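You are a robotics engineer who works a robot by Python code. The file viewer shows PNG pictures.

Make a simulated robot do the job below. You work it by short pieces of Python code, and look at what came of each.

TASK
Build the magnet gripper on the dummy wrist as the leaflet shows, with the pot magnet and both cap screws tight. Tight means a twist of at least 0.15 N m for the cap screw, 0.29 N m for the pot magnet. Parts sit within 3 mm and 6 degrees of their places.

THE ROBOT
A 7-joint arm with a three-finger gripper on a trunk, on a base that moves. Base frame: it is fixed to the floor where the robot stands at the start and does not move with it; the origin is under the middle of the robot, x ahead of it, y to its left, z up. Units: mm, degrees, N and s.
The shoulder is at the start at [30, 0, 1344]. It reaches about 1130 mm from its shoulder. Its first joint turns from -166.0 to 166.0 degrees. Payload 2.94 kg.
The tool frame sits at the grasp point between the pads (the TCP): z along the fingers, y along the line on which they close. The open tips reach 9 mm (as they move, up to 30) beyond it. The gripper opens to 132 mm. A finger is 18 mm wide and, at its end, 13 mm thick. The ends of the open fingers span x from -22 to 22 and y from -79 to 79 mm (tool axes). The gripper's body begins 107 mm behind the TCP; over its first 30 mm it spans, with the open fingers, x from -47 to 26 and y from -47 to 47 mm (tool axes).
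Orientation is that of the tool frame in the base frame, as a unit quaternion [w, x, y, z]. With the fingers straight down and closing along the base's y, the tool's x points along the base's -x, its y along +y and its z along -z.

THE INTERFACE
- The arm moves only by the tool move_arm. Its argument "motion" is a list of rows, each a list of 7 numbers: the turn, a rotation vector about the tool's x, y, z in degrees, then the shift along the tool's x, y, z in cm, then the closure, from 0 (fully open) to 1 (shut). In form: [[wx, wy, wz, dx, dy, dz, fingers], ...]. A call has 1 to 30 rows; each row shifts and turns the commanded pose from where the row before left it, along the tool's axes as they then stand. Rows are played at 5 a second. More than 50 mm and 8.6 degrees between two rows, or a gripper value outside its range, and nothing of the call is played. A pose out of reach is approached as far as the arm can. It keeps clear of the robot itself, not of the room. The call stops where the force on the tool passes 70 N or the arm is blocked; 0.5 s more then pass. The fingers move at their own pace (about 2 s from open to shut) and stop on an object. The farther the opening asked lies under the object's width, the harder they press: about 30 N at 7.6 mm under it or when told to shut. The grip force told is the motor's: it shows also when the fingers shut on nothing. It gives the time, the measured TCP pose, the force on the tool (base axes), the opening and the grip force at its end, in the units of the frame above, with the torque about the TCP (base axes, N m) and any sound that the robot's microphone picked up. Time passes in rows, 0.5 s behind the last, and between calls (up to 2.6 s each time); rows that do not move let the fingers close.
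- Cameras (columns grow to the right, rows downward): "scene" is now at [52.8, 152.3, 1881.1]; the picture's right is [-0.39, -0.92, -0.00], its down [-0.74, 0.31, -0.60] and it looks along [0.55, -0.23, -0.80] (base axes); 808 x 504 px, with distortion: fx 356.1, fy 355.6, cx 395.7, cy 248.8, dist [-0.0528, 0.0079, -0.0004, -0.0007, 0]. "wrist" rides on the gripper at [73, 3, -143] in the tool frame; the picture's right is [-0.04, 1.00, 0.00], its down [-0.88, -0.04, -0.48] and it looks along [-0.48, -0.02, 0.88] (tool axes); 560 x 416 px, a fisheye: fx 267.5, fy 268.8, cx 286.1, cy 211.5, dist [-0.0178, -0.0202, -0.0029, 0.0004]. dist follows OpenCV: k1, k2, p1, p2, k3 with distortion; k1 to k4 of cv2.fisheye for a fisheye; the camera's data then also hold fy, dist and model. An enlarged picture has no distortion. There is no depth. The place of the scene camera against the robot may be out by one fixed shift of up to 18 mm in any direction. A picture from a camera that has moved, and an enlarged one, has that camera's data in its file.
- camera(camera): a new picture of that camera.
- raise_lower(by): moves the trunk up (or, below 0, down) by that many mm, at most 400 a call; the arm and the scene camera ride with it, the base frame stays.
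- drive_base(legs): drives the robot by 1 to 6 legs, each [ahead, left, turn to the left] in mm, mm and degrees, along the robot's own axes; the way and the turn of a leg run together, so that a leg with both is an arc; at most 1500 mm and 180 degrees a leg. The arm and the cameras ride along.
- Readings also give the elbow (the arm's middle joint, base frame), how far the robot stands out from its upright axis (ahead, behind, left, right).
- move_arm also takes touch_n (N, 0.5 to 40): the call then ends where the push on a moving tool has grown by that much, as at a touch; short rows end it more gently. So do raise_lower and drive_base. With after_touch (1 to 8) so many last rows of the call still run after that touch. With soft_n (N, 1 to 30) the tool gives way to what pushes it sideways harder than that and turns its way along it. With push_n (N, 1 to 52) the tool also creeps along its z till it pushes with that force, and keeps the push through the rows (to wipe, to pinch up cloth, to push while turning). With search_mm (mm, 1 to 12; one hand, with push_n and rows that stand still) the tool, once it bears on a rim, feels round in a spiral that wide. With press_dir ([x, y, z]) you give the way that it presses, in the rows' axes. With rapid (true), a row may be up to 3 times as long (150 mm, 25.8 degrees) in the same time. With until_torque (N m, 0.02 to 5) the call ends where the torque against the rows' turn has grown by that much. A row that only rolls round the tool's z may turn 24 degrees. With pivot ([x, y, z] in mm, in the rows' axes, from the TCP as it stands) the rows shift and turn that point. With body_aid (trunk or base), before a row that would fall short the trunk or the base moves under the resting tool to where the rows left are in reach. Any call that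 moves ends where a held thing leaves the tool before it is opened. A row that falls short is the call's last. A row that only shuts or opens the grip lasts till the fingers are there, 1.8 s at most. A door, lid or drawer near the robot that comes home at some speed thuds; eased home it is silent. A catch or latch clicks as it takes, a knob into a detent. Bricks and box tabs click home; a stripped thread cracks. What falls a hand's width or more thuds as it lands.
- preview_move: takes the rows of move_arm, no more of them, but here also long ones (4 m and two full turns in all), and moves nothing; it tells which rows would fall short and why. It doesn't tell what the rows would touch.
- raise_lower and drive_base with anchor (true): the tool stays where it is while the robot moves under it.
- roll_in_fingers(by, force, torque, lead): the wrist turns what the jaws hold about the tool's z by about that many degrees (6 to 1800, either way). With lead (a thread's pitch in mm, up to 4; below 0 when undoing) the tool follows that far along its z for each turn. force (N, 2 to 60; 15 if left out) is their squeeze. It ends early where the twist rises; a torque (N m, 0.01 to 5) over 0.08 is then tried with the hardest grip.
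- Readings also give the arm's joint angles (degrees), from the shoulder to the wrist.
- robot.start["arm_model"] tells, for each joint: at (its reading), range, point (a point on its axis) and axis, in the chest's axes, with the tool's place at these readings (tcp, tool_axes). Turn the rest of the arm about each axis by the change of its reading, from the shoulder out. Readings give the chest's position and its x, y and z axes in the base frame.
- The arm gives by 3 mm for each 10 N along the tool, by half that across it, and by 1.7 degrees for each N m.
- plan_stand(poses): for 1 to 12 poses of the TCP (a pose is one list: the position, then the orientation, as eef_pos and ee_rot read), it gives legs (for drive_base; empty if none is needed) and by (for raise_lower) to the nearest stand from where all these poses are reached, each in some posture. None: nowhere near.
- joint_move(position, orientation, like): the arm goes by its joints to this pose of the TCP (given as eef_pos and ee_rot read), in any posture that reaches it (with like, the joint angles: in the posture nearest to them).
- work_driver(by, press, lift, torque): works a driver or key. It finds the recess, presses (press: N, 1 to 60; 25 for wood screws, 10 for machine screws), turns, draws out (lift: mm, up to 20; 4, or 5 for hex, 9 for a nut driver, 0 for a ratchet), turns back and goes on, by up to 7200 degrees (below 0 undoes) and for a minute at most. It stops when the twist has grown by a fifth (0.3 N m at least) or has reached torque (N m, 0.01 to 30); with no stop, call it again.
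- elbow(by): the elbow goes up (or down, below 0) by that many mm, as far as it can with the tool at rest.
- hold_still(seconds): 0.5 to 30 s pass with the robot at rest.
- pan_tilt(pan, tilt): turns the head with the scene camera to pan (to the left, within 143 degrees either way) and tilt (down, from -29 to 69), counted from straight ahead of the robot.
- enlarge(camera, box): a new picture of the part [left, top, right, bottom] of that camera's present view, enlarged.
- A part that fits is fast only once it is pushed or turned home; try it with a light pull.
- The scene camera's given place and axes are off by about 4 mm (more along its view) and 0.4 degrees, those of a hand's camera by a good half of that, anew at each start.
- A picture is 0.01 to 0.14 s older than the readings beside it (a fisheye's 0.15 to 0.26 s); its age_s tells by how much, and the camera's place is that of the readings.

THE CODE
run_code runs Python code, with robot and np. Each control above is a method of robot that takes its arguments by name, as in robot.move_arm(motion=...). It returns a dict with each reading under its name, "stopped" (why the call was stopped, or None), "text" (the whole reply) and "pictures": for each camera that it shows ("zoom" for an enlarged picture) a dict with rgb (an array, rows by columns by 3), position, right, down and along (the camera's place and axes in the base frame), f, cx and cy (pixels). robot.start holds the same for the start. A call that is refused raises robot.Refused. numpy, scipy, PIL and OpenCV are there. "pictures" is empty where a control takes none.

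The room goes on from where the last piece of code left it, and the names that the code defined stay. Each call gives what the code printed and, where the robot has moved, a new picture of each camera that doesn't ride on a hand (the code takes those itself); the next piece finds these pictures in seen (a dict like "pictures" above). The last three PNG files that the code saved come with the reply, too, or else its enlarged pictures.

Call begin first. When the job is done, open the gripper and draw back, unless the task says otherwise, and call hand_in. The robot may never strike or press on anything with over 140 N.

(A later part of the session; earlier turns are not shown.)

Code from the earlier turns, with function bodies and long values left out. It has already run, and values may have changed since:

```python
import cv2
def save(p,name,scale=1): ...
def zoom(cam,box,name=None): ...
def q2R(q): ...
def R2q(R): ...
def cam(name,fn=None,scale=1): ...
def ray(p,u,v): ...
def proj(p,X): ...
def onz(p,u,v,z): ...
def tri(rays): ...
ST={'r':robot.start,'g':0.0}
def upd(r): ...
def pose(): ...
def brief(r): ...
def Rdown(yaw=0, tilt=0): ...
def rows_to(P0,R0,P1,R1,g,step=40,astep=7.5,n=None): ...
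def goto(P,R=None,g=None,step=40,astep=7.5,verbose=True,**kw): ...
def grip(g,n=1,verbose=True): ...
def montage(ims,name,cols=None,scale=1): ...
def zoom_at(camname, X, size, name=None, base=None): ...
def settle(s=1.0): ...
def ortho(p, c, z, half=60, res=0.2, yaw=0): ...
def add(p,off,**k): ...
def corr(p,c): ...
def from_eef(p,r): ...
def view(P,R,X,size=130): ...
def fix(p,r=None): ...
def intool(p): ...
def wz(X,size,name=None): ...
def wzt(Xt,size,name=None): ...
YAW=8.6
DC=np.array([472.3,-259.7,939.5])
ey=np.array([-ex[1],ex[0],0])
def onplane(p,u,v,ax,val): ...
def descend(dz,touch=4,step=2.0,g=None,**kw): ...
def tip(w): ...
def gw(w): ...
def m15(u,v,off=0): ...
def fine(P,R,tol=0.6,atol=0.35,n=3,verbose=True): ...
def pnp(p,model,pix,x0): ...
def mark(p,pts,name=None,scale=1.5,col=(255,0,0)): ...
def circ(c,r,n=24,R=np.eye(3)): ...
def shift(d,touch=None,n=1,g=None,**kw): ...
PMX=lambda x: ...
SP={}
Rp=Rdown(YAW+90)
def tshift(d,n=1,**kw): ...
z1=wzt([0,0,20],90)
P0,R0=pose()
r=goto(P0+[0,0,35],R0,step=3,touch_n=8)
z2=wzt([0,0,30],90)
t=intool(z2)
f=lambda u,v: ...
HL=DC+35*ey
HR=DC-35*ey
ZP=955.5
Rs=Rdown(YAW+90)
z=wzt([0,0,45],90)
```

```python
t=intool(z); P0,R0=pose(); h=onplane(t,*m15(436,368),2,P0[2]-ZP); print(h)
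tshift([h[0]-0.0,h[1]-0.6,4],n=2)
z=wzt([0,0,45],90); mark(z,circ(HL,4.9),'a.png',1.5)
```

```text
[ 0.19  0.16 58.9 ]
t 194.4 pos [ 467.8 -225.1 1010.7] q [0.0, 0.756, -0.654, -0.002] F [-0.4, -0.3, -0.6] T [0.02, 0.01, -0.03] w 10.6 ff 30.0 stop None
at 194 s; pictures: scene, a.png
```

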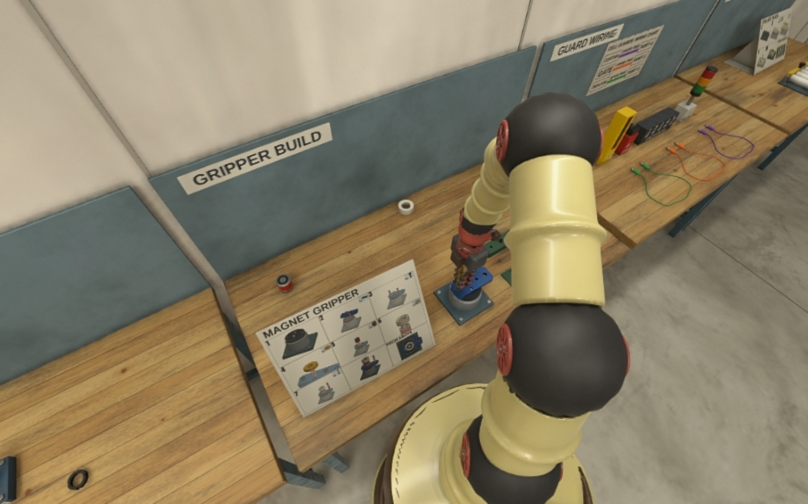

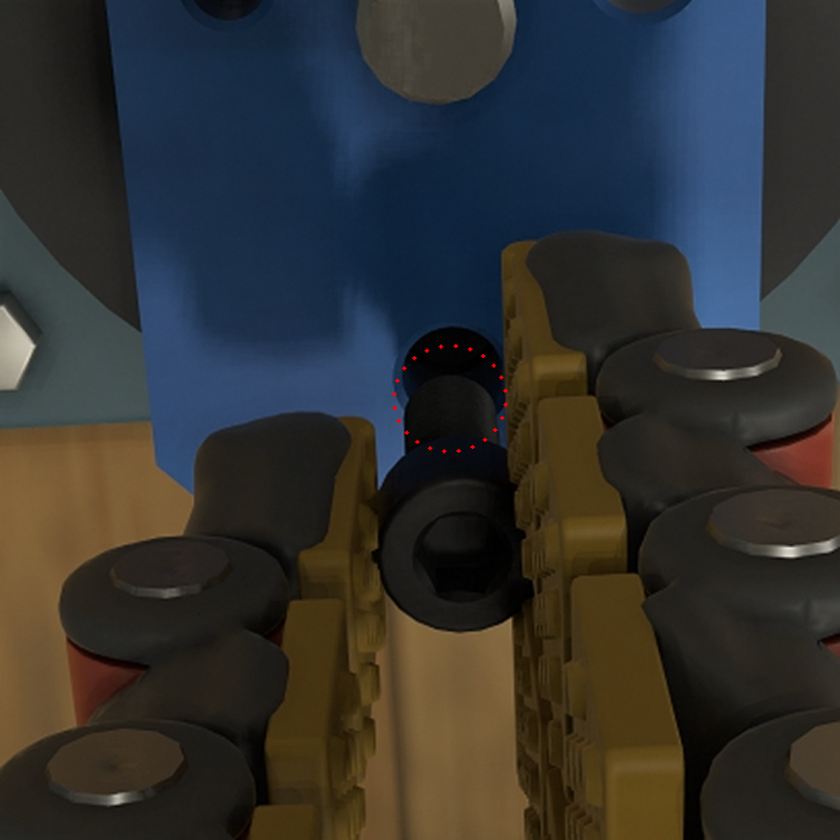

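```python
r=settle(1); brief(r)
z=wzt([0,0,45],90); mark(z,circ(HL,4.9),'a.png',1.5)
```

```text
t 195.4 pos [ 468.  -225.3 1011. ] q [-0.001, 0.756, -0.654, -0.002] F [0.2, 0.1, 0.3] T [0.02, -0.04, 0.0] w 10.6 ff 30.1 stop None
at 195 s; pictures: scene, a.png
```

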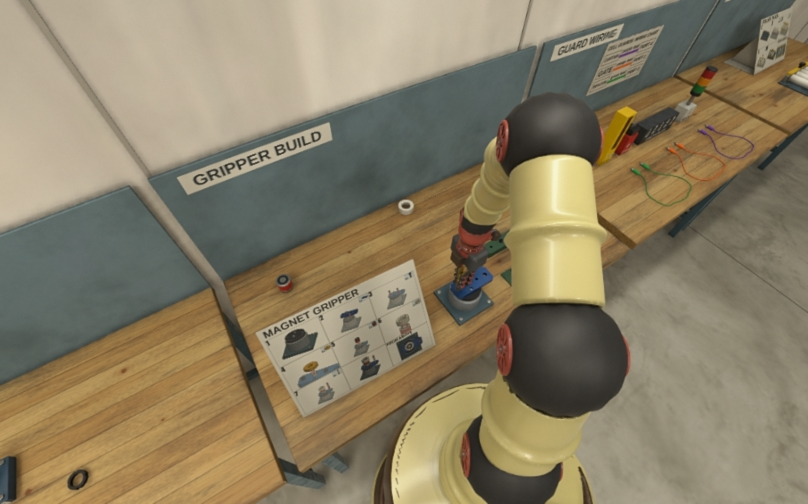

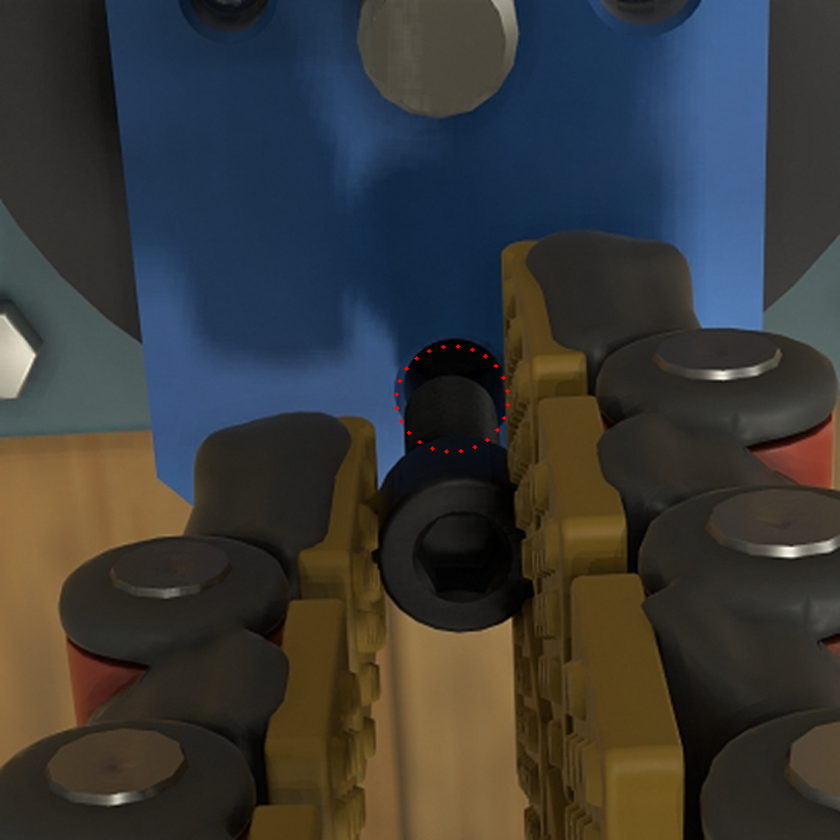

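```python
r=descend(28,touch=3,step=1.0); r=settle(0.6); print(r['eef_pos'],r['mean force'],r['torque'])
z=wzt([0,0,35],90); mark(z,circ(HL,4.9),'a.png',1.5)
```

```text
t 200.4 pos [ 468.7 -225.3  990.3] q [0.0, 0.756, -0.654, -0.001] F [1.3, -1.7, -1.5] T [-0.02, -0.03, -0.04] w 10.6 ff 29.9 stop stopped in row 23: the force on the tool changed by as much as was asked; the commanded pose now lies on the row's line, as far along as the tool got
[468.7, -225.4, 990.3] [2.17, -1.07, -1.34] [-0.02, -0.03, -0.01]
at 201 s; pictures: scene, a.png
```

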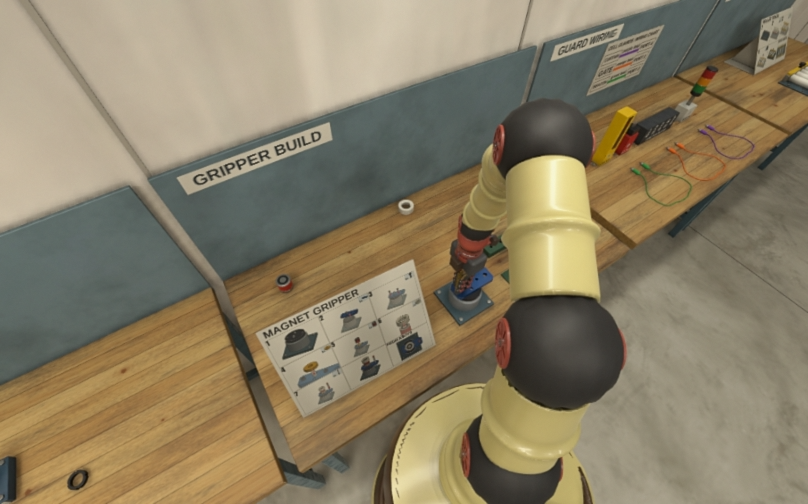

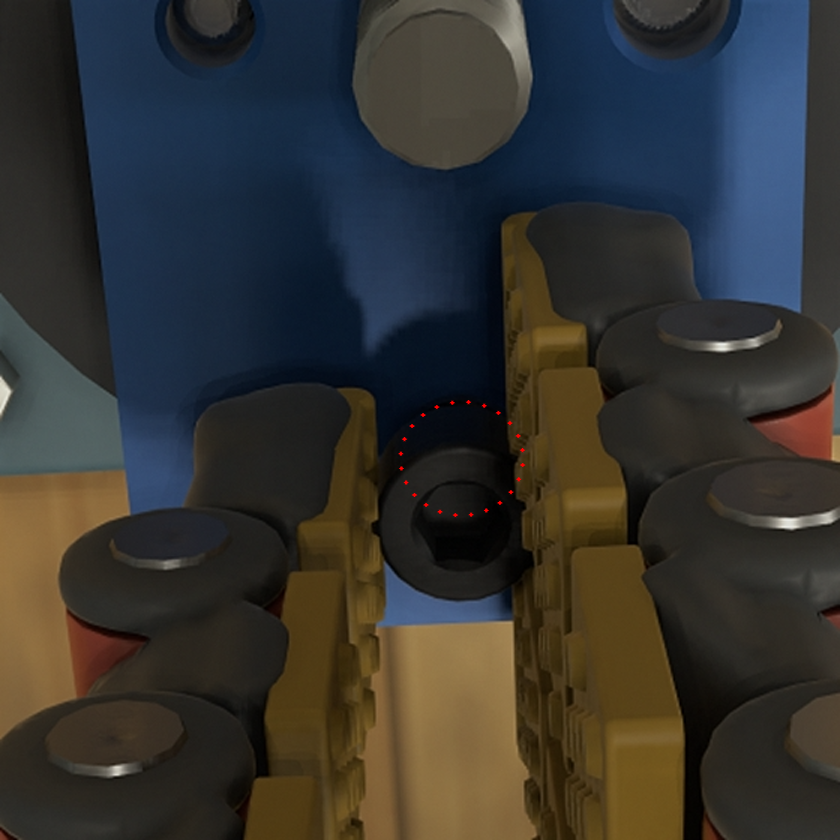

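```python
def yawof(R=None):
    if R is None: R=pose()[1]
    return float(np.degrees(np.arctan2(-R[0,1],R[1,1])))
def roll(deg,lead=0.0,step=12,pivot=(0,0,0),g=None,**kw):
    n=int(np.ceil(abs(deg)/step)); a=deg/n; g=ST['g'] if g is None else g; ST['g']=g
    rows=[[0,0,float(a),0,0,float(lead*a/360/10),g]]*n
    r=upd(robot.move_arm(motion=rows,pivot=list(map(float,pivot)),**kw)); return r
def line(r,tag=''):
    print(tag,'t',r['time_s'],'P',np.array(r['eef_pos']),'yaw %.1f'%yawof(),'F',r.get('mean force',r['force']),'T',r['torque'],'w',r['grip_width'],'ff',r['finger_force'],r['stopped'] or '',{k:v for k,v in r.items() if 'sound' in k or 'heard' in k} or '')
shift([0.3,-0.15,-1.5]); line(settle(0.5))
for i in range(4):
    r=roll(40,1.25,step=8,pivot=(0,0.8,0),until_torque=0.15); line(r); line(settle(0.5))
    if r['stopped']: break
print(r['text'])
z=wzt([0,0,35],110,'a.png')
```

```text
t 201.5 pos [ 468.7 -225.4  990.3] q [0.0, 0.756, -0.654, -0.001] F [2.7, 0.9, 4.3] T [0.01, 0.05, -0.03] w 10.6 ff 29.3 stop None
 t 202.0 P [ 468.7 -225.4  990.3] yaw 98.3 F [1.74, 0.6, 3.59] T [-0.01, -0.01, -0.01] w 10.6 ff 29.8  
 t 203.4 P [ 467.5 -225.6  989.5] yaw 58.4 F [2.5, 0.2, 1.3] T [-0.02, -0.02, 0.04] w 10.6 ff 29.9  
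 t 203.9 P [ 467.5 -225.6  989.5] yaw 58.6 F [2.3, -0.25, 2.22] T [0.04, -0.03, -0.04] w 10.6 ff 30.6  
 t 205.2 P [ 467.7 -226.6  988.8] yaw 18.3 F [0.5, 1.0, 5.0] T [-0.01, -0.01, -0.02] w 10.6 ff 29.7  
 t 205.7 P [ 467.7 -226.6  988.8] yaw 18.2 F [-0.13, 1.07, 5.24] T [0.01, -0.04, 0.01] w 10.6 ff 29.8  
 t 207.0 P [ 466.5 -224.9  988.2] yaw -21.7 F [-1.2, -0.5, 5.3] T [-0.03, -0.04, 0.03] w 10.6 ff 29.8  
 t 207.5 P [ 466.5 -224.9  988.2] yaw -21.7 F [-0.89, -1.02, 5.38] T [-0.04, 0.01, 0.0] w 10.6 ff 30.2  
 t 208.9 P [ 466.2 -225.1  989.5] yaw -61.8 F [0.1, 0.2, 2.3] T [-0.01, -0.04, 0.03] w 10.6 ff 30.4  
 t 209.4 P [ 466.2 -225.1  989.5] yaw -61.8 F [0.25, 0.85, 2.63] T [-0.01, -0.04, 0.01] w 10.6 ff 30.0  
time_s: 208.9
eef_pos: [466.2, -225.1, 989.5]
ee_rot: [0.001, 0.514, 0.858, 0.001]
force: [0.1, 0.2, 2.3]
torque: [-0.01, -0.04, 0.03]
grip_width: 10.6
finger_force: 30.4
joint angles: [27.6, 19.6, 41.9, 96.3, 0.7, 22.0, 33.5]
elbow: [286.9, -134.7, 1625.3]
joints allow a turn about the tool's z of: [130.0, -200.0]
trunk travel left (down, up): [-409.0, 131.0]
robot x, y, heading: [5.0, -2.6, -0.1]
stands out: [530.0, 270.0, 272.0, 287.0]
chest position: [5.4, -0.9, 1345.7]
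chest axes: [[1.0, 0.0, -0.004], [0.0, 1.0, 0.0008], [0.004, -0.0008, 1.0]]
head pan, tilt: [-22.8, 53.3]
at 209 s; pictures: scene, a.png
```

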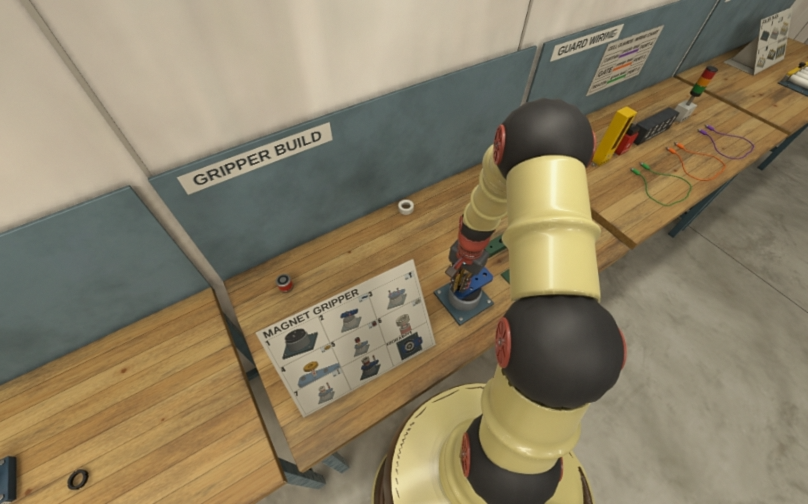

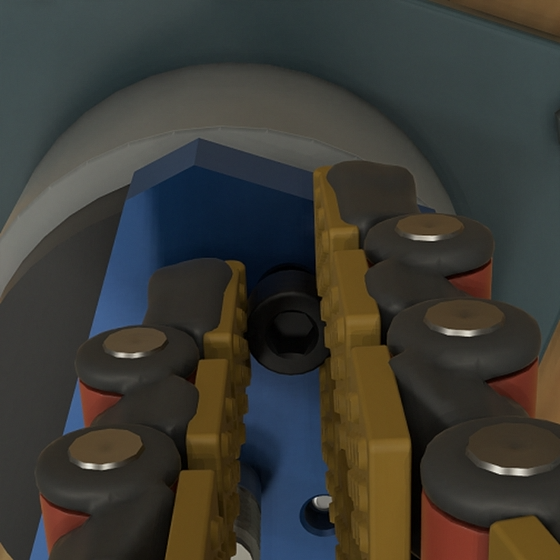

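```python
PIV=(0,0.8,0)
def stroke(deg,lead,wopen=20,pre=0.0,tq=0.12,step=12,pivot=PIV,gshut=1.0,back=None):
    grip(gw(wopen),1,verbose=False)
    r=roll(-(deg if back is None else back),0,step=20,pivot=pivot,touch_n=8) if False else roll(-(deg if back is None else back),0,step=20,pivot=pivot,until_torque=0.25)
    if r['stopped']: line(r,'BACK'); return r
    grip(gshut,2,verbose=False)
    if pre: upd(robot.move_arm(motion=[[0,0,0,0,0,pre/10,gshut]]))
    r=roll(deg,lead,step=step,pivot=pivot,until_torque=tq); line(r)
    return r
for i in range(2):
    tshift([0,0,-1.0]); r=stroke(160,1.25,pre=1.0)
    if r['stopped']: break
line(settle(0.5))
tshift([0,0,-2.5]); line(settle(0.5),'pull'); z=wzt([0,0,35],110,'a.png'); tshift([0,0,1.5]); line(settle(0.5))
```

```text
t 210.1 pos [ 466.3 -225.1  989.5] q [-0.001, 0.513, 0.859, 0.002] F [-1.1, 2.3, 0.1] T [0.0, -0.03, 0.0] w 10.6 ff 30.3 stop None
 t 218.2 P [ 465.  -225.1  987.9] yaw -61.7 F [-3.3, 3.2, -0.9] T [0.1, 0.06, 0.02] w 11.7 ff 29.9  
t 218.6 pos [ 465.  -225.1  987.9] q [-0.005, 0.513, 0.858, 0.0] F [-2.0, 5.4, 0.1] T [0.11, 0.02, 0.0] w 11.7 ff 30.1 stop None
 t 227.6 P [ 465.7 -225.2  988.4] yaw -61.7 F [-2.0, 2.8, 2.4] T [-0.03, -0.02, -0.03] w 9.2 ff 30.2  
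 t 228.1 P [ 465.7 -225.2  988.4] yaw -61.4 F [-1.4, 2.19, 1.88] T [0.02, 0.0, 0.03] w 9.2 ff 29.8  
t 228.5 pos [ 465.7 -225.2  988.4] q [-0.003, 0.511, 0.86, 0.001] F [-2.2, -2.1, -7.0] T [-0.07, 0.01, -0.01] w 9.2 ff 30.1 stop None
pull t 229.0 P [ 465.7 -225.2  988.5] yaw -61.4 F [-1.46, -0.58, -6.31] T [-0.02, 0.01, 0.04] w 9.2 ff 29.8  
t 229.4 pos [ 465.7 -225.2  988.5] q [-0.003, 0.511, 0.86, 0.001] F [-2.9, 1.1, -0.4] T [0.01, 0.12, -0.02] w 9.2 ff 29.5 stop None
 t 229.9 P [ 465.7 -225.2  988.4] yaw -61.4 F [-4.01, 1.47, -0.02] T [0.0, 0.02, -0.01] w 9.2 ff 30.0
at 230 s; pictures: scene, a.png
```

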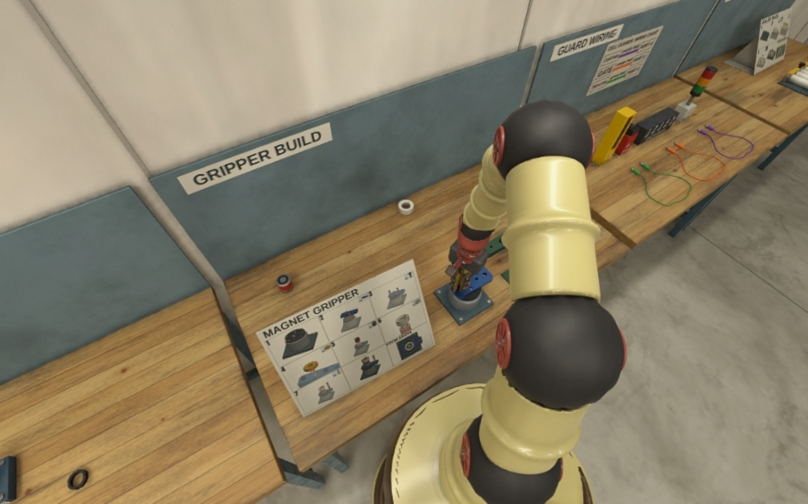

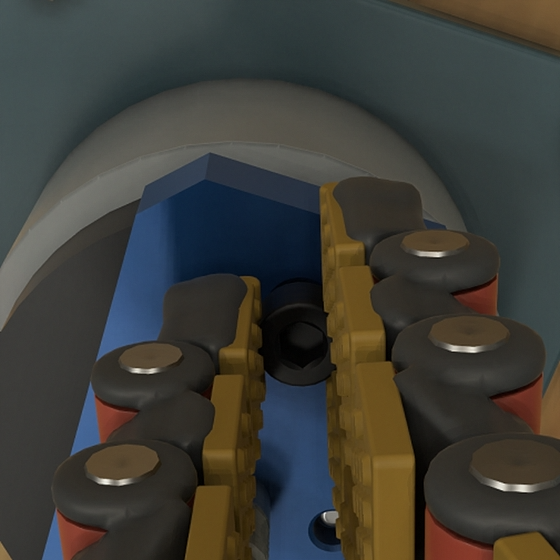

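```python
def relax(gain=0.6,zt=0.0):
    r=settle(0.5); F=np.array(r['mean force'])-[0,0,zt]
    d=gain*F*np.array([0.15,0.15,0.3]); P0,R0=pose()
    upd(robot.move_arm(motion=[[0,0,0,*map(float,R0.T@d/10),ST['g']]]))
    return F
for i in range(5):
    relax(); r=stroke(160,1.25)
    if r['stopped']: break
line(settle(0.5)); z=wzt([0,0,35],110,'a.png')
```

```text
t 239.4 P [ 466.3 -225.7  988.7] yaw -62.1 F [1.0, -2.8, -0.2] T [-0.05, -0.07, -0.04] w 11.0 ff 30.3  
 t 248.9 P [ 466.  -225.5  988.3] yaw -61.8 F [0.5, 1.3, -2.8] T [-0.02, -0.05, -0.01] w 9.4 ff 30.1  
 t 258.0 P [ 465.7 -225.2  987.1] yaw -61.6 F [-1.6, 1.7, -0.6] T [0.0, -0.05, 0.02] w 9.6 ff 29.6  
 t 266.0 P [ 465.8 -225.4  987.6] yaw -61.8 F [-1.0, -0.5, 0.3] T [-0.04, 0.02, -0.04] w 10.9 ff 29.6  
 t 273.9 P [ 465.2 -225.6  988.7] yaw -61.7 F [-0.9, 1.6, -0.4] T [0.0, 0.07, 0.03] w 11.0 ff 29.7  
 t 274.4 P [ 465.3 -225.7  988.7] yaw -62.0 F [-0.77, 1.89, 0.25] T [0.04, 0.0, 0.04] w 11.0 ff 29.9
at 274 s; pictures: scene, a.png
```

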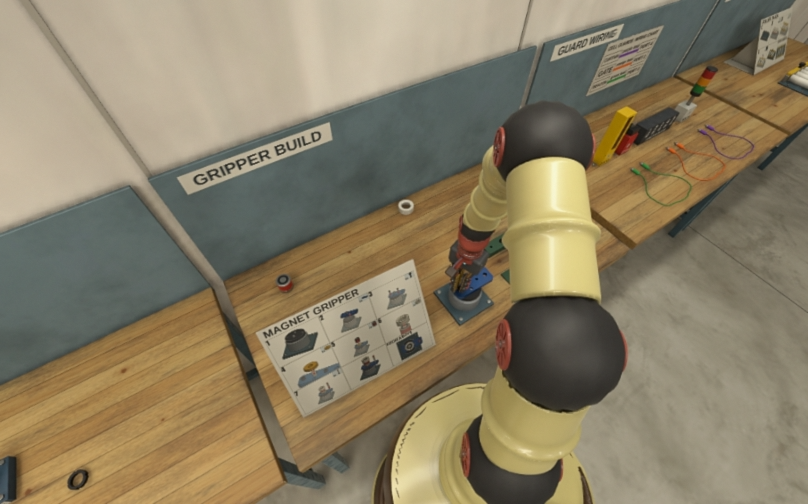

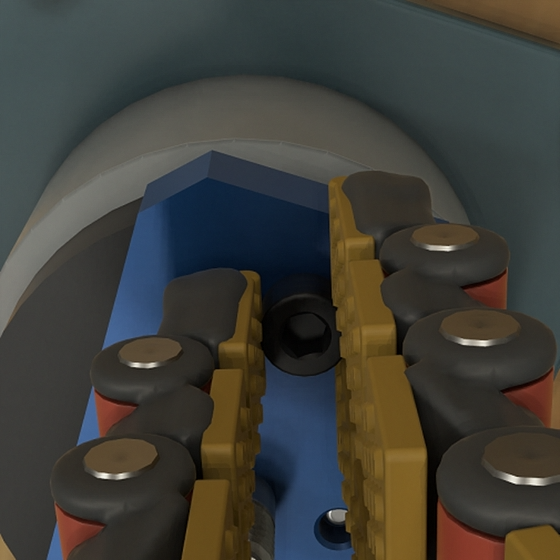

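```python
grip(gw(21),1); r=descend(6,touch=2.5,step=0.6); line(settle(0.5))
z=wzt([0,0,25],70,'a.png'); zoom('scene',[435,260,485,300],'b.png')
```

```text
t 275.2 pos [ 467.1 -225.6  988.2] q [-0.002, 0.515, 0.857, 0.002] F [-0.8, -0.3, -0.3] T [0.03, 0.01, -0.01] w 20.7 ff 0.0 stop None
t 277.8 pos [ 466.4 -225.1  982.2] q [-0.002, 0.515, 0.857, 0.002] F [0.0, -0.1, 0.2] T [0.02, 0.0, 0.0] w 20.7 ff 0.2 stop stopped in row 10: the force on the tool changed by as much as was asked; the commanded pose now lies on the row's line, as far along as the tool got
 t 278.3 P [ 466.4 -225.1  982.2] yaw -61.8 F [0.46, 0.03, -0.01] T [-0.03, 0.01, 0.0] w 20.7 ff 0.1
at 278 s; pictures: scene, a.png, b.png
```

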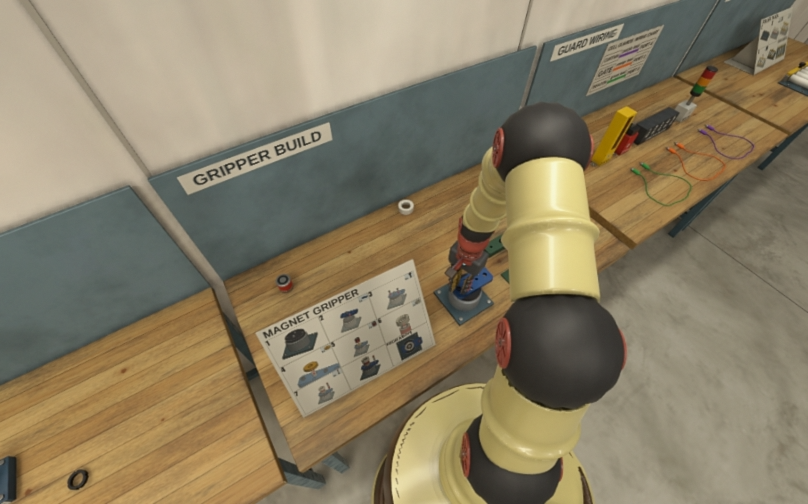

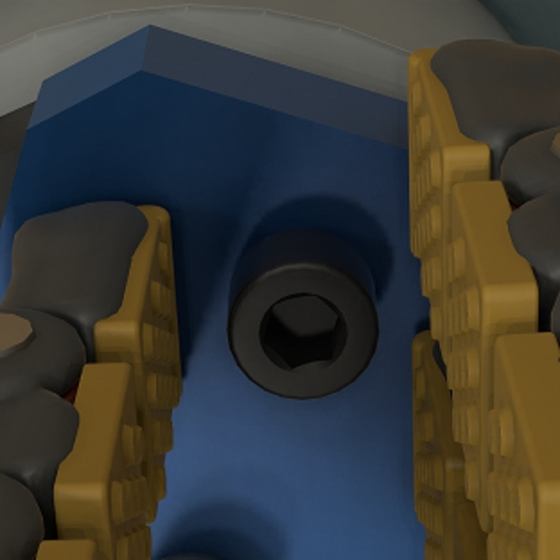

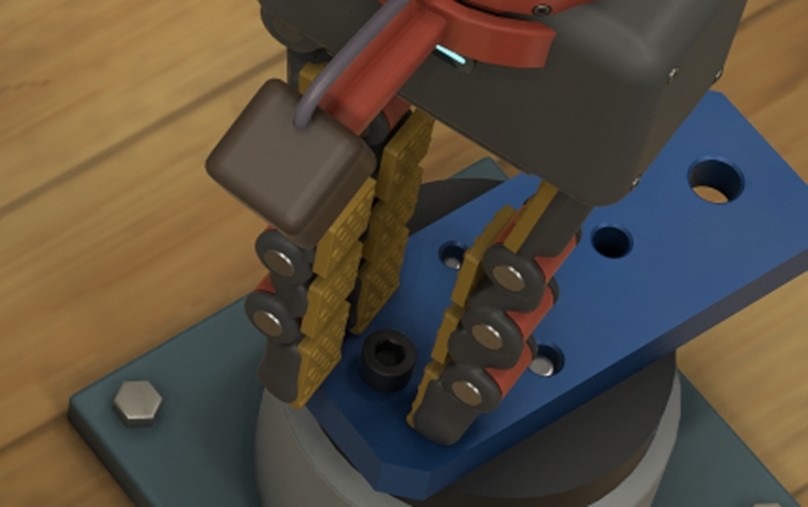

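```python
tshift([0,0,-1.3])
for i in range(5):
    r=stroke(160,0.0,step=10,tq=0.12)
    if r['stopped']: break
line(settle(0.5)); z=wzt([0,0,25],90,'a.png')
```

```text
t 278.7 pos [ 467.2 -226.4  984.7] q [-0.002, 0.514, 0.858, 0.002] F [-0.5, 0.9, 0.7] T [0.01, 0.01, 0.02] w 20.7 ff 0.1 stop None
 t 285.9 P [ 467.4 -225.3  984.7] yaw -62.0 F [2.5, 1.1, 0.6] T [0.04, -0.08, -0.01] w 9.5 ff 29.9  
 t 293.8 P [ 466.7 -224.3  984.2] yaw -62.0 F [0.2, 1.8, -1.1] T [-0.01, -0.04, 0.0] w 10.8 ff 29.9  
 t 301.5 P [ 466.7 -225.3  984.2] yaw -61.8 F [-0.9, 1.7, -0.1] T [0.04, -0.03, 0.08] w 10.6 ff 29.9  
 t 307.0 P [ 467.9 -224.4  984.7] yaw 75.4 F [0.7, -0.4, 0.0] T [-0.01, -0.04, -0.01] w 9.1 ff 30.4 stopped in row 3: the torque grew by the amount asked; the commanded pose is now the measured one 
 t 307.5 P [ 467.9 -224.4  984.7] yaw 75.5 F [-0.36, -1.57, 0.39] T [0.03, -0.03, 0.02] w 9.1 ff 30.2
at 308 s; pictures: scene, a.png
```

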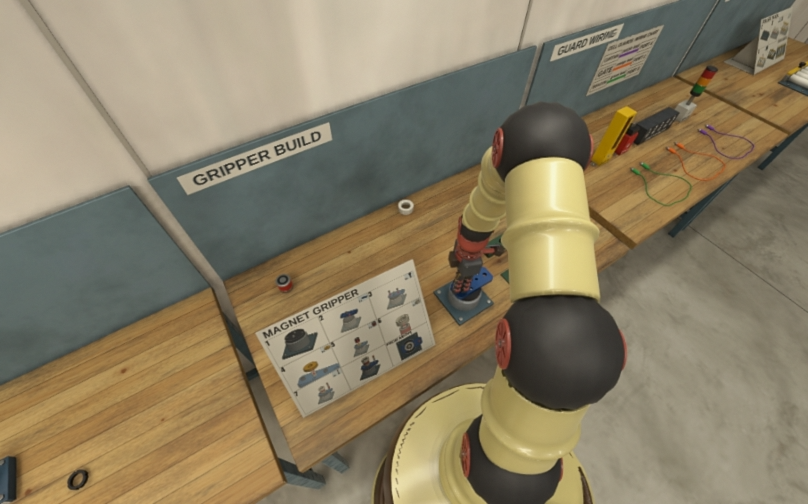

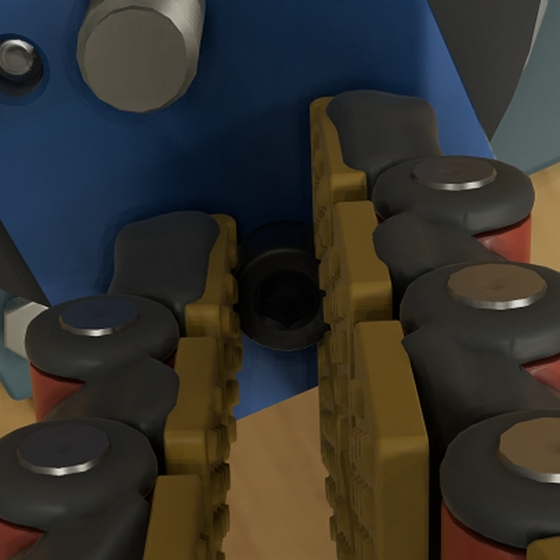

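```python
def tq(n=4):
    T=[settle(0.5)['torque'] for i in range(n)]; return np.mean(T,0)
for i in range(10):
    r=roll(3,0,step=1.5,pivot=PIV); T=tq(2); print(i,'yaw %.1f'%yawof(),T,ST['r']['mean force'],ST['r']['grip_width'],r['stopped'])
    if abs(T[2])>0.45: break
z=wzt([0,0,25],90,'a.png')
```

```text
0 yaw 72.8 [-0.07  0.02  0.05] [-1.87, -1.97, -0.22] 9.1 None
1 yaw 69.8 [-0.03  0.04  0.04] [-0.67, 1.3, 0.1] 9.1 None
2 yaw 66.7 [-0.01 -0.01  0.03] [-0.91, 1.69, -0.18] 9.1 None
3 yaw 63.9 [0.01 0.01 0.04] [0.04, 1.47, -0.02] 9.1 None
4 yaw 60.7 [-0.01  0.    0.05] [-0.64, 1.34, -0.2] 9.1 None
5 yaw 57.6 [-0.05 -0.02  0.04] [2.59, 0.77, 2.02] 9.1 None
6 yaw 54.9 [-0.04  0.01  0.  ] [-0.27, 0.92, 2.7] 9.1 None
7 yaw 51.8 [-0.01 -0.03  0.03] [2.53, 1.1, 0.23] 9.5 None
8 yaw 48.8 [-0.01 -0.01  0.05] [2.71, 1.33, -0.01] 9.5 None
9 yaw 45.8 [0.05 0.01 0.07] [0.39, 2.06, -0.09] 9.5 None
at 324 s; pictures: scene, a.png
```

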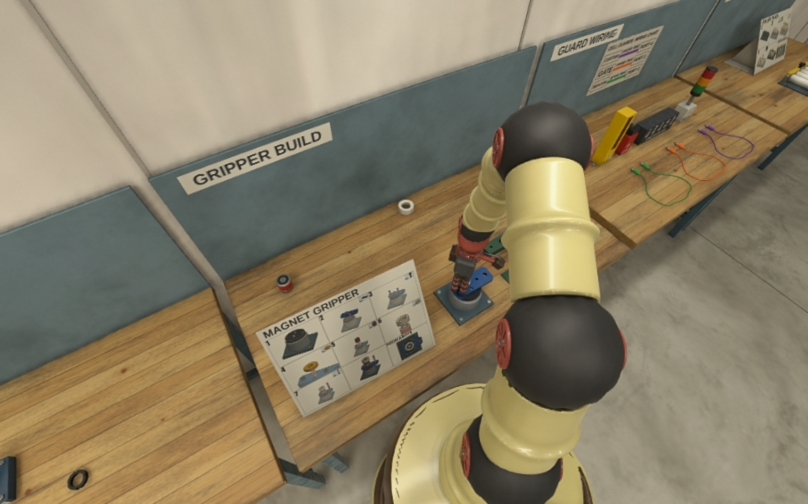

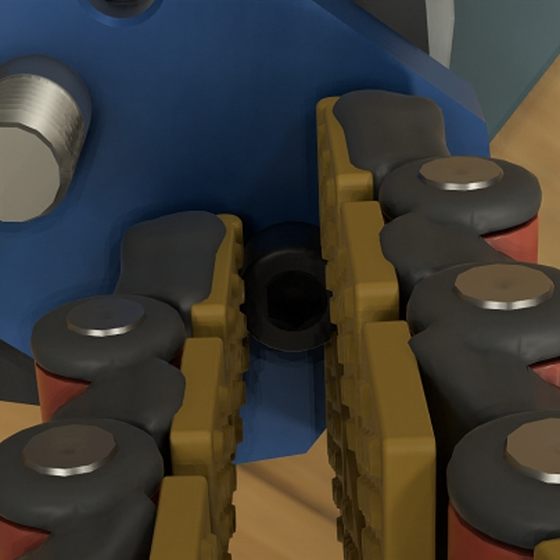

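```python
def bright(p,lo=0,hi=70):
    im=p['rgb'] if isinstance(p,dict) else p
    return (np.clip((cv2.GaussianBlur(im,(0,0),1.2).astype(float)-lo)/(hi-lo),0,1)**0.8*255).astype(np.uint8)
def headview(c,zz,half=11):
    P0,R0=pose(); z=wz([c[0],c[1],zz],50); return bright(ortho(z,c,zz,half,0.05,YAW))
ims=[headview(HL,963)]
for i in range(3):
    r=roll(20,0,step=4,pivot=PIV,until_torque=0.3); T=tq(2); print('yaw %.1f'%yawof(),T,ST['r']['mean force'],ST['r']['grip_width'],r['stopped']); ims.append(headview(HL,963))
montage(ims,'a.png',4)
```

```text
yaw 25.8 [-0.06  0.02  0.05] [-0.69, -3.14, 1.73] 9.5 None
yaw 6.0 [-0.16  0.04  0.1 ] [-2.08, -2.33, -0.03] 10.7 None
yaw -14.3 [-0.    0.08  0.03] [-5.21, -0.18, 1.37] 12.0 None
at 332 s; pictures: scene, a.png
```

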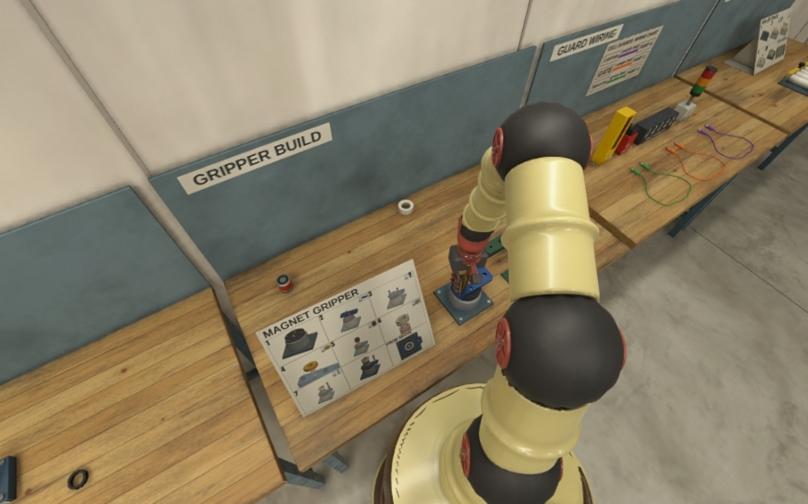

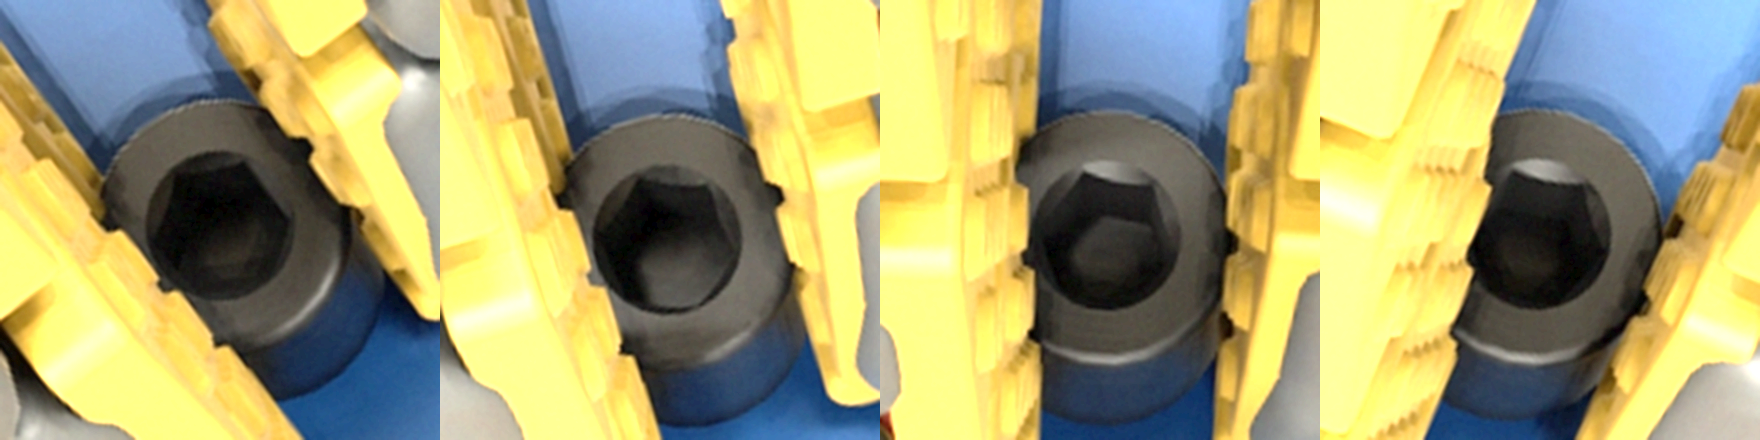

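```python
grip(gw(22),1); roll(-45,0,step=15,pivot=PIV); settle(0.6)
z=wzt([0,0,25],70,'a.png'); line(ST['r'])
```

```text
t 333.9 pos [ 465.3 -225.   984.7] q [-0.004, 0.124, 0.992, 0.001] F [1.2, -1.0, 0.4] T [-0.04, 0.03, 0.0] w 22.0 ff 0.1 stop None
 t 335.7 P [ 467.3 -225.9  985.1] yaw 30.6 F [-0.13, -0.01, -0.02] T [0.01, -0.01, -0.02] w 22.0 ff 0.1
at 336 s; pictures: scene, a.png
```

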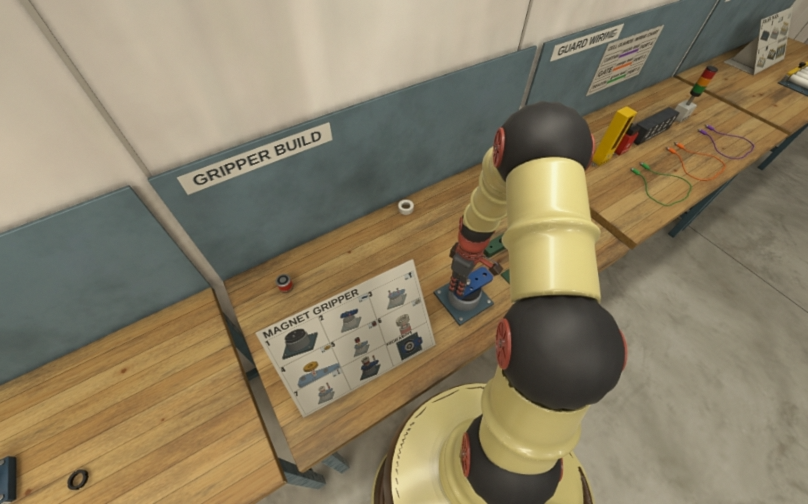

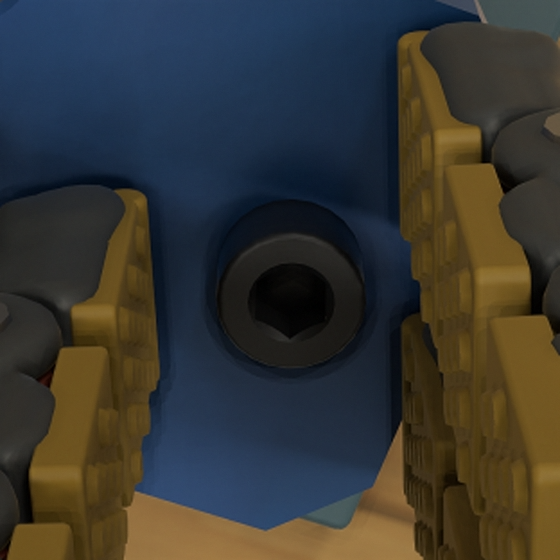

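```python
t=intool(z); print(onplane(t,291,302,2,22.5))
grip(gw(17),1); r=descend(4,touch=2,step=0.5); tshift([0,0,-0.3])
i0=headview(HL,963)
r=upd(robot.roll_in_fingers(by=40,force=60,torque=0.25)); print(r['text'])
settle(0.5); i1=headview(HL,963); montage([i0,i1],'a.png',2)
```

```text
[ 0.4   1.02 22.5 ]
t 336.7 pos [ 468.3 -226.2  984.6] q [0.003, -0.264, 0.965, 0.003] F [-0.2, 0.1, 0.6] T [-0.01, 0.0, -0.02] w 16.5 ff 0.0 stop None
t 338.6 pos [ 467.6 -224.7  983.1] q [0.002, -0.263, 0.965, 0.002] F [0.0, 0.1, 1.7] T [-0.04, -0.02, 0.0] w 16.5 ff 0.1 stop stopped in row 7: the force on the tool changed by as much as was asked; the commanded pose now lies on the row's line, as far along as the tool got
t 339.2 pos [ 467.9 -225.1  983.2] q [0.002, -0.264, 0.965, 0.002] F [0.8, 0.3, 0.1] T [0.0, 0.02, 0.01] w 16.5 ff 0.0 stop None
time_s: 353.1
eef_pos: [465.2, -225.1, 983.9]
ee_rot: [-0.001, 0.15, 0.989, 0.006]
force: [-0.6, 0.0, 0.3]
mean force: [-0.72, 0.12, -0.19]
torque: [-0.05, 0.01, 0.0]
grip_width: 16.2
finger_force: 0.1
joint angles: [27.8, 19.5, 43.2, 95.2, 1.4, 22.3, -11.8]
elbow: [286.9, -137.7, 1621.2]
trunk travel left (down, up): [-409.0, 131.0]
robot x, y, heading: [5.0, -2.6, -0.1]
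stands out: [530.0, 270.0, 272.0, 289.0]
chest position: [6.0, -2.3, 1344.2]
chest axes: [[1.0, 0.0, -0.0042], [0.0, 1.0, 0.001], [0.0042, -0.001, 1.0]]
head pan, tilt: [-22.8, 53.3]
fingers rolled: 40.0
strokes: 2
at 354 s; pictures: scene, a.png
```

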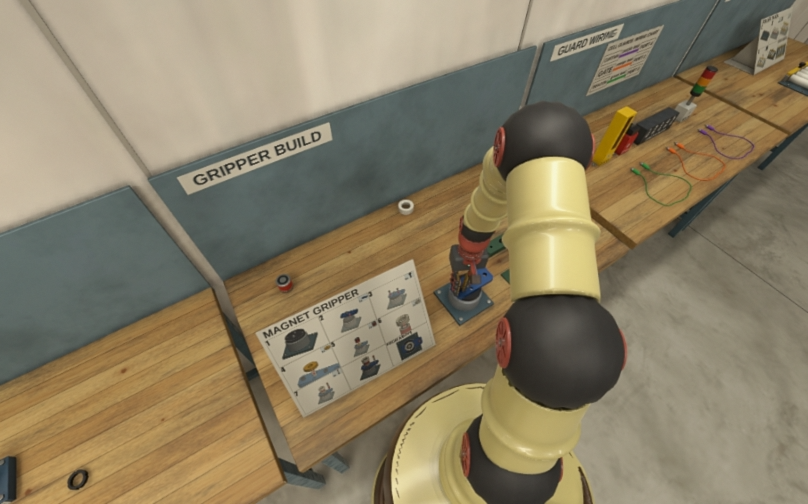

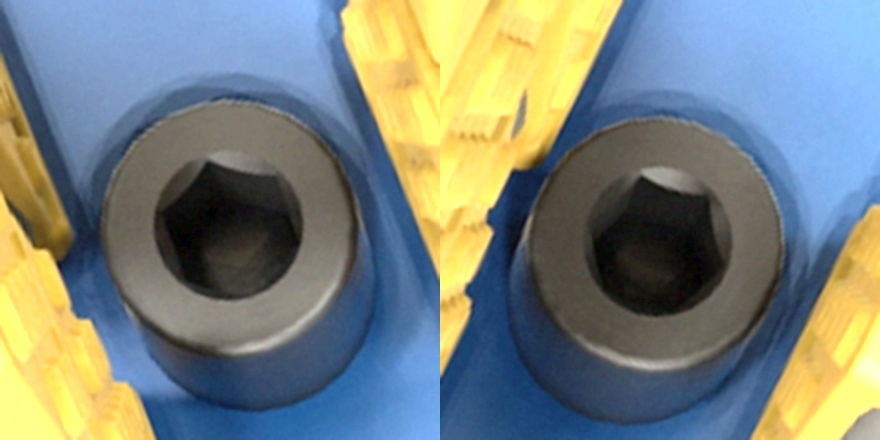

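```python
grip(gw(19),1,verbose=False); roll(-50,0,step=17,pivot=PIV); settle(0.5)
z=wzt([0,0,25],70,'b.png'); grip(1.0,3)
print('T0',tq(4))
for i in range(10):
    r=roll(2,0,step=1,pivot=PIV); T0=r['torque']; T=tq(3); print(i,'yaw %.1f'%yawof(),T0,T,ST['r']['mean force'],ST['r']['grip_width'],ST['r']['finger_force'],r['stopped'])
i2=headview(HL,963); montage([i1,i2],'a.png',2)
```

```text
t 357.2 pos [ 466.9 -225.6  985.2] q [0.0, -0.281, 0.96, 0.005] F [1.9, -2.2, 0.4] T [-0.03, -0.03, 0.0] w 11.3 ff 29.6 stop None
T0 [-0.09 -0.01 -0.  ]
0 yaw 30.6 [-0.08, -0.03, 0.06] [-0.07 -0.02  0.05] [1.18, -2.73, -0.53] 11.3 30.0 None
1 yaw 29.0 [-0.08, -0.06, 0.09] [-0.08 -0.03  0.02] [1.86, -2.11, 0.1] 11.3 29.9 None
2 yaw 26.7 [0.0, -0.1, -0.08] [ 0.02 -0.1  -0.06] [3.98, -0.31, -0.15] 9.4 29.8 None
3 yaw 24.7 [0.02, -0.11, 0.06] [-0.01 -0.09  0.02] [4.56, -0.36, 0.87] 9.3 29.9 None
4 yaw 22.8 [-0.04, -0.17, 0.12] [-0.03 -0.1   0.03] [4.94, 0.06, 0.01] 9.3 30.0 None
5 yaw 20.7 [-0.04, -0.07, 0.11] [-0.07 -0.01  0.08] [1.22, -3.12, -0.24] 9.3 29.5 None
6 yaw 18.8 [-0.09, -0.05, 0.18] [-0.1   0.01  0.08] [1.96, -2.9, -0.44] 9.3 30.0 None
7 yaw 16.9 [-0.02, -0.06, 0.2] [-0.02 -0.04  0.09] [3.21, 0.54, -0.26] 9.6 30.0 None
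8 yaw 14.8 [-0.06, -0.12, 0.16] [-0.02 -0.08  0.07] [5.02, 0.04, -0.36] 9.6 29.6 None
9 yaw 12.9 [-0.04, -0.12, 0.19] [-0.08 -0.05  0.08] [2.43, -3.41, 0.61] 9.6 30.1 None
at 381 s; pictures: scene, b.png, a.png
```

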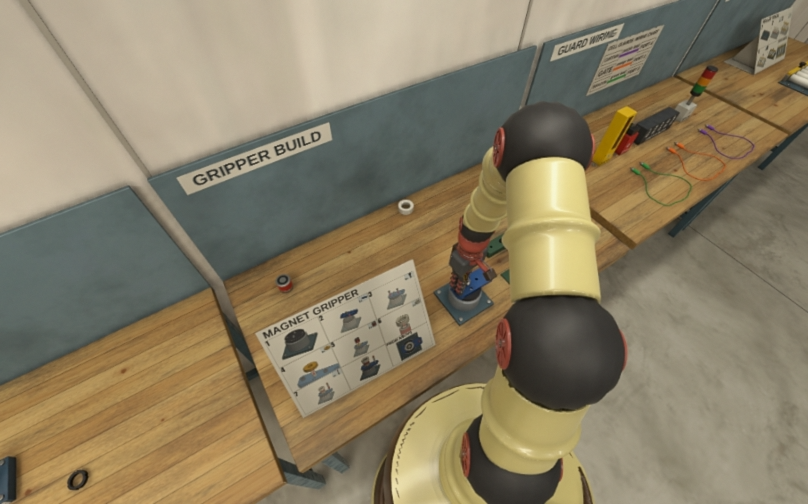

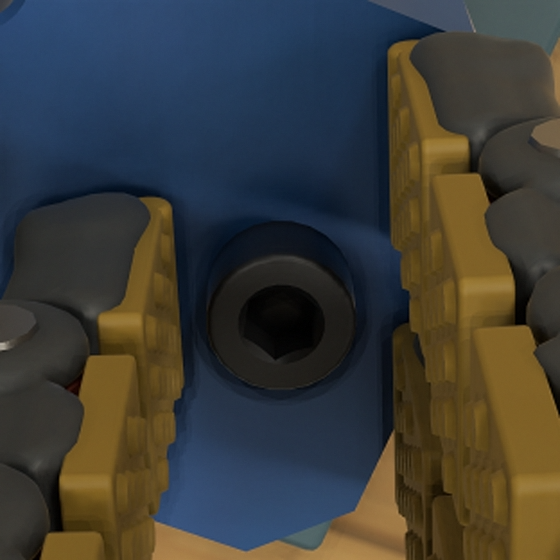

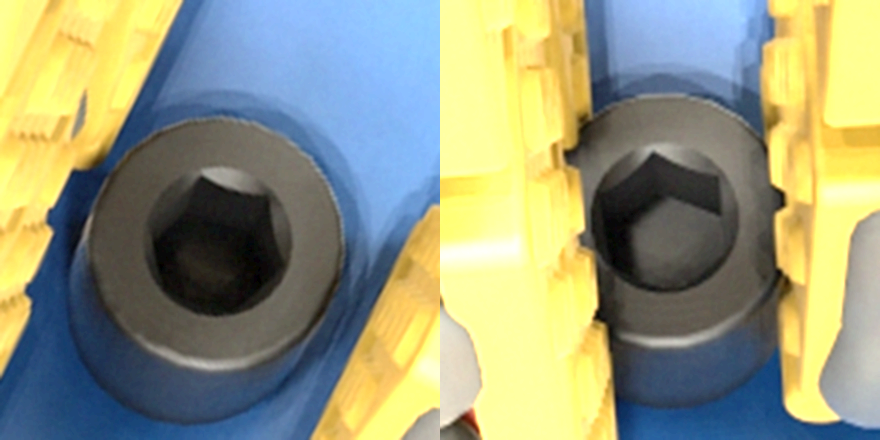

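```python
ims=[]
for k,(stp,tqq) in enumerate([(2,0.22),(4,0.25),(6,0.3)]):
    grip(gw(19),1,verbose=False); roll(-(50-yawof()),0,step=17,pivot=PIV); grip(1.0,3,verbose=False)
    r=roll(50,0,step=stp,pivot=PIV,until_torque=tqq); line(r)
    grip(gw(19),1,verbose=False); settle(0.5); ims.append(headview(HL,963))
montage(ims,'a.png',3)
```

```text
t 390.0 P [ 466.9 -226.4  984.7] yaw 11.9 F [0.9, 1.4, -0.2] T [0.02, 0.04, 0.06] w 9.6 ff 29.8 stopped in row 20: the torque grew by the amount asked; the commanded pose is now the measured one 
 t 398.2 P [ 466.7 -226.8  984.4] yaw 10.4 F [-0.4, -1.4, -0.5] T [-0.05, 0.06, 0.0] w 9.5 ff 30.2 stopped in row 11: the torque grew by the amount asked; the commanded pose is now the measured one 
 t 405.7 P [ 466.4 -226.3  985.1] yaw 0.3 F [-0.3, -1.4, -0.1] T [-0.11, 0.02, 0.22] w 10.0 ff 29.9
at 407 s; pictures: scene, a.png
```

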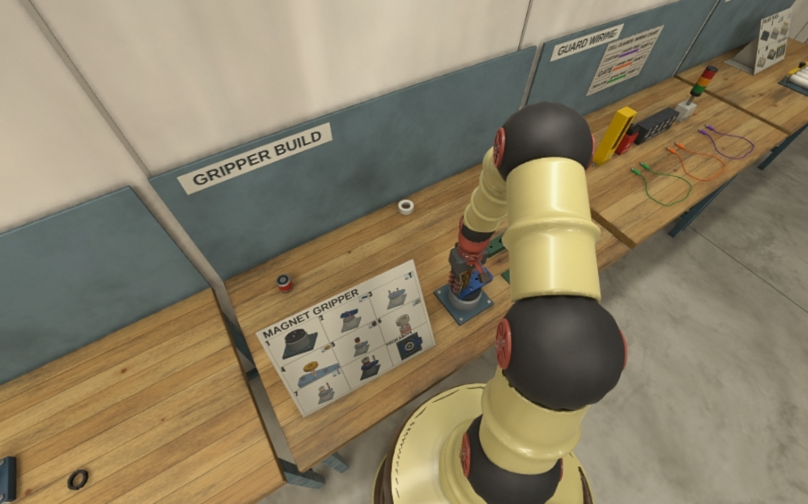

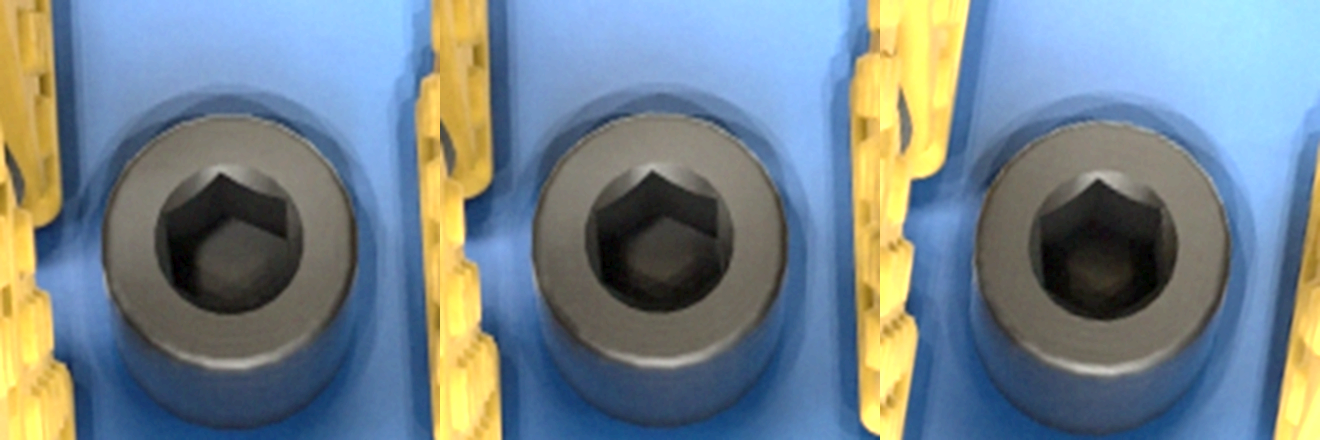

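```python
ims=[]
for k in range(3):
    roll(-(55-yawof()),0,step=17,pivot=PIV); grip(1.0,3,verbose=False)
    r=roll(55,0,step=5,pivot=PIV,until_torque=0.4); line(r)
    grip(gw(19),1,verbose=False); settle(0.5); ims.append(headview(HL,963))
montage(ims,'a.png',3)
P0,R0=pose(); goto(P0+[0,0,60],R0,step=12)
s2=SP['s2']; Rp=Rdown(YAW+90)
goto([s2[0],s2[1],1045],Rp,g=gw(26),verbose=False); goto([s2[0],s2[1],935],Rp,step=15,touch_n=4); fine([s2[0],s2[1],935],Rp,n=2)
z=wz(s2,90); mark(z,np.vstack([circ(s2*[1,1,0]+[0,0,893],6.5)]),'b.png',1.5)
```

```text
t 412.6 P [ 466.3 -224.6  984.5] yaw 0.5 F [-0.9, -3.2, 2.3] T [0.02, 0.02, 0.21] w 9.8 ff 29.7  
 t 419.8 P [ 467.3 -225.9  983.8] yaw 0.0 F [-1.8, -1.3, 0.0] T [-0.1, -0.03, 0.25] w 10.0 ff 29.6  
 t 426.4 P [ 466.2 -226.1  984.3] yaw 0.3 F [-2.6, -3.2, 4.1] T [-0.05, 0.03, 0.2] w 10.0 ff 29.9  
t 430.1 pos [ 465.7 -225.4 1044.1] q [0.002, 0.001, 1.0, 0.001] F [0.2, 0.6, 0.3] T [0.01, 0.03, 0.02] w 18.6 ff 0.2 stop None
t 439.5 pos [ 607.3 -487.4  936.2] q [-0.001, 0.758, -0.652, -0.002] F [-0.3, -0.3, -0.5] T [-0.05, 0.01, -0.02] w 25.9 ff 0.0 stop None
at [ 609.8 -486.6  936. ] err [ 1.18 -0.39  1.  ] aerr [-0.39 -0.27  0.07] F [-0.04, -0.05, -0.08]
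at 442 s; pictures: scene, a.png, b.png
```

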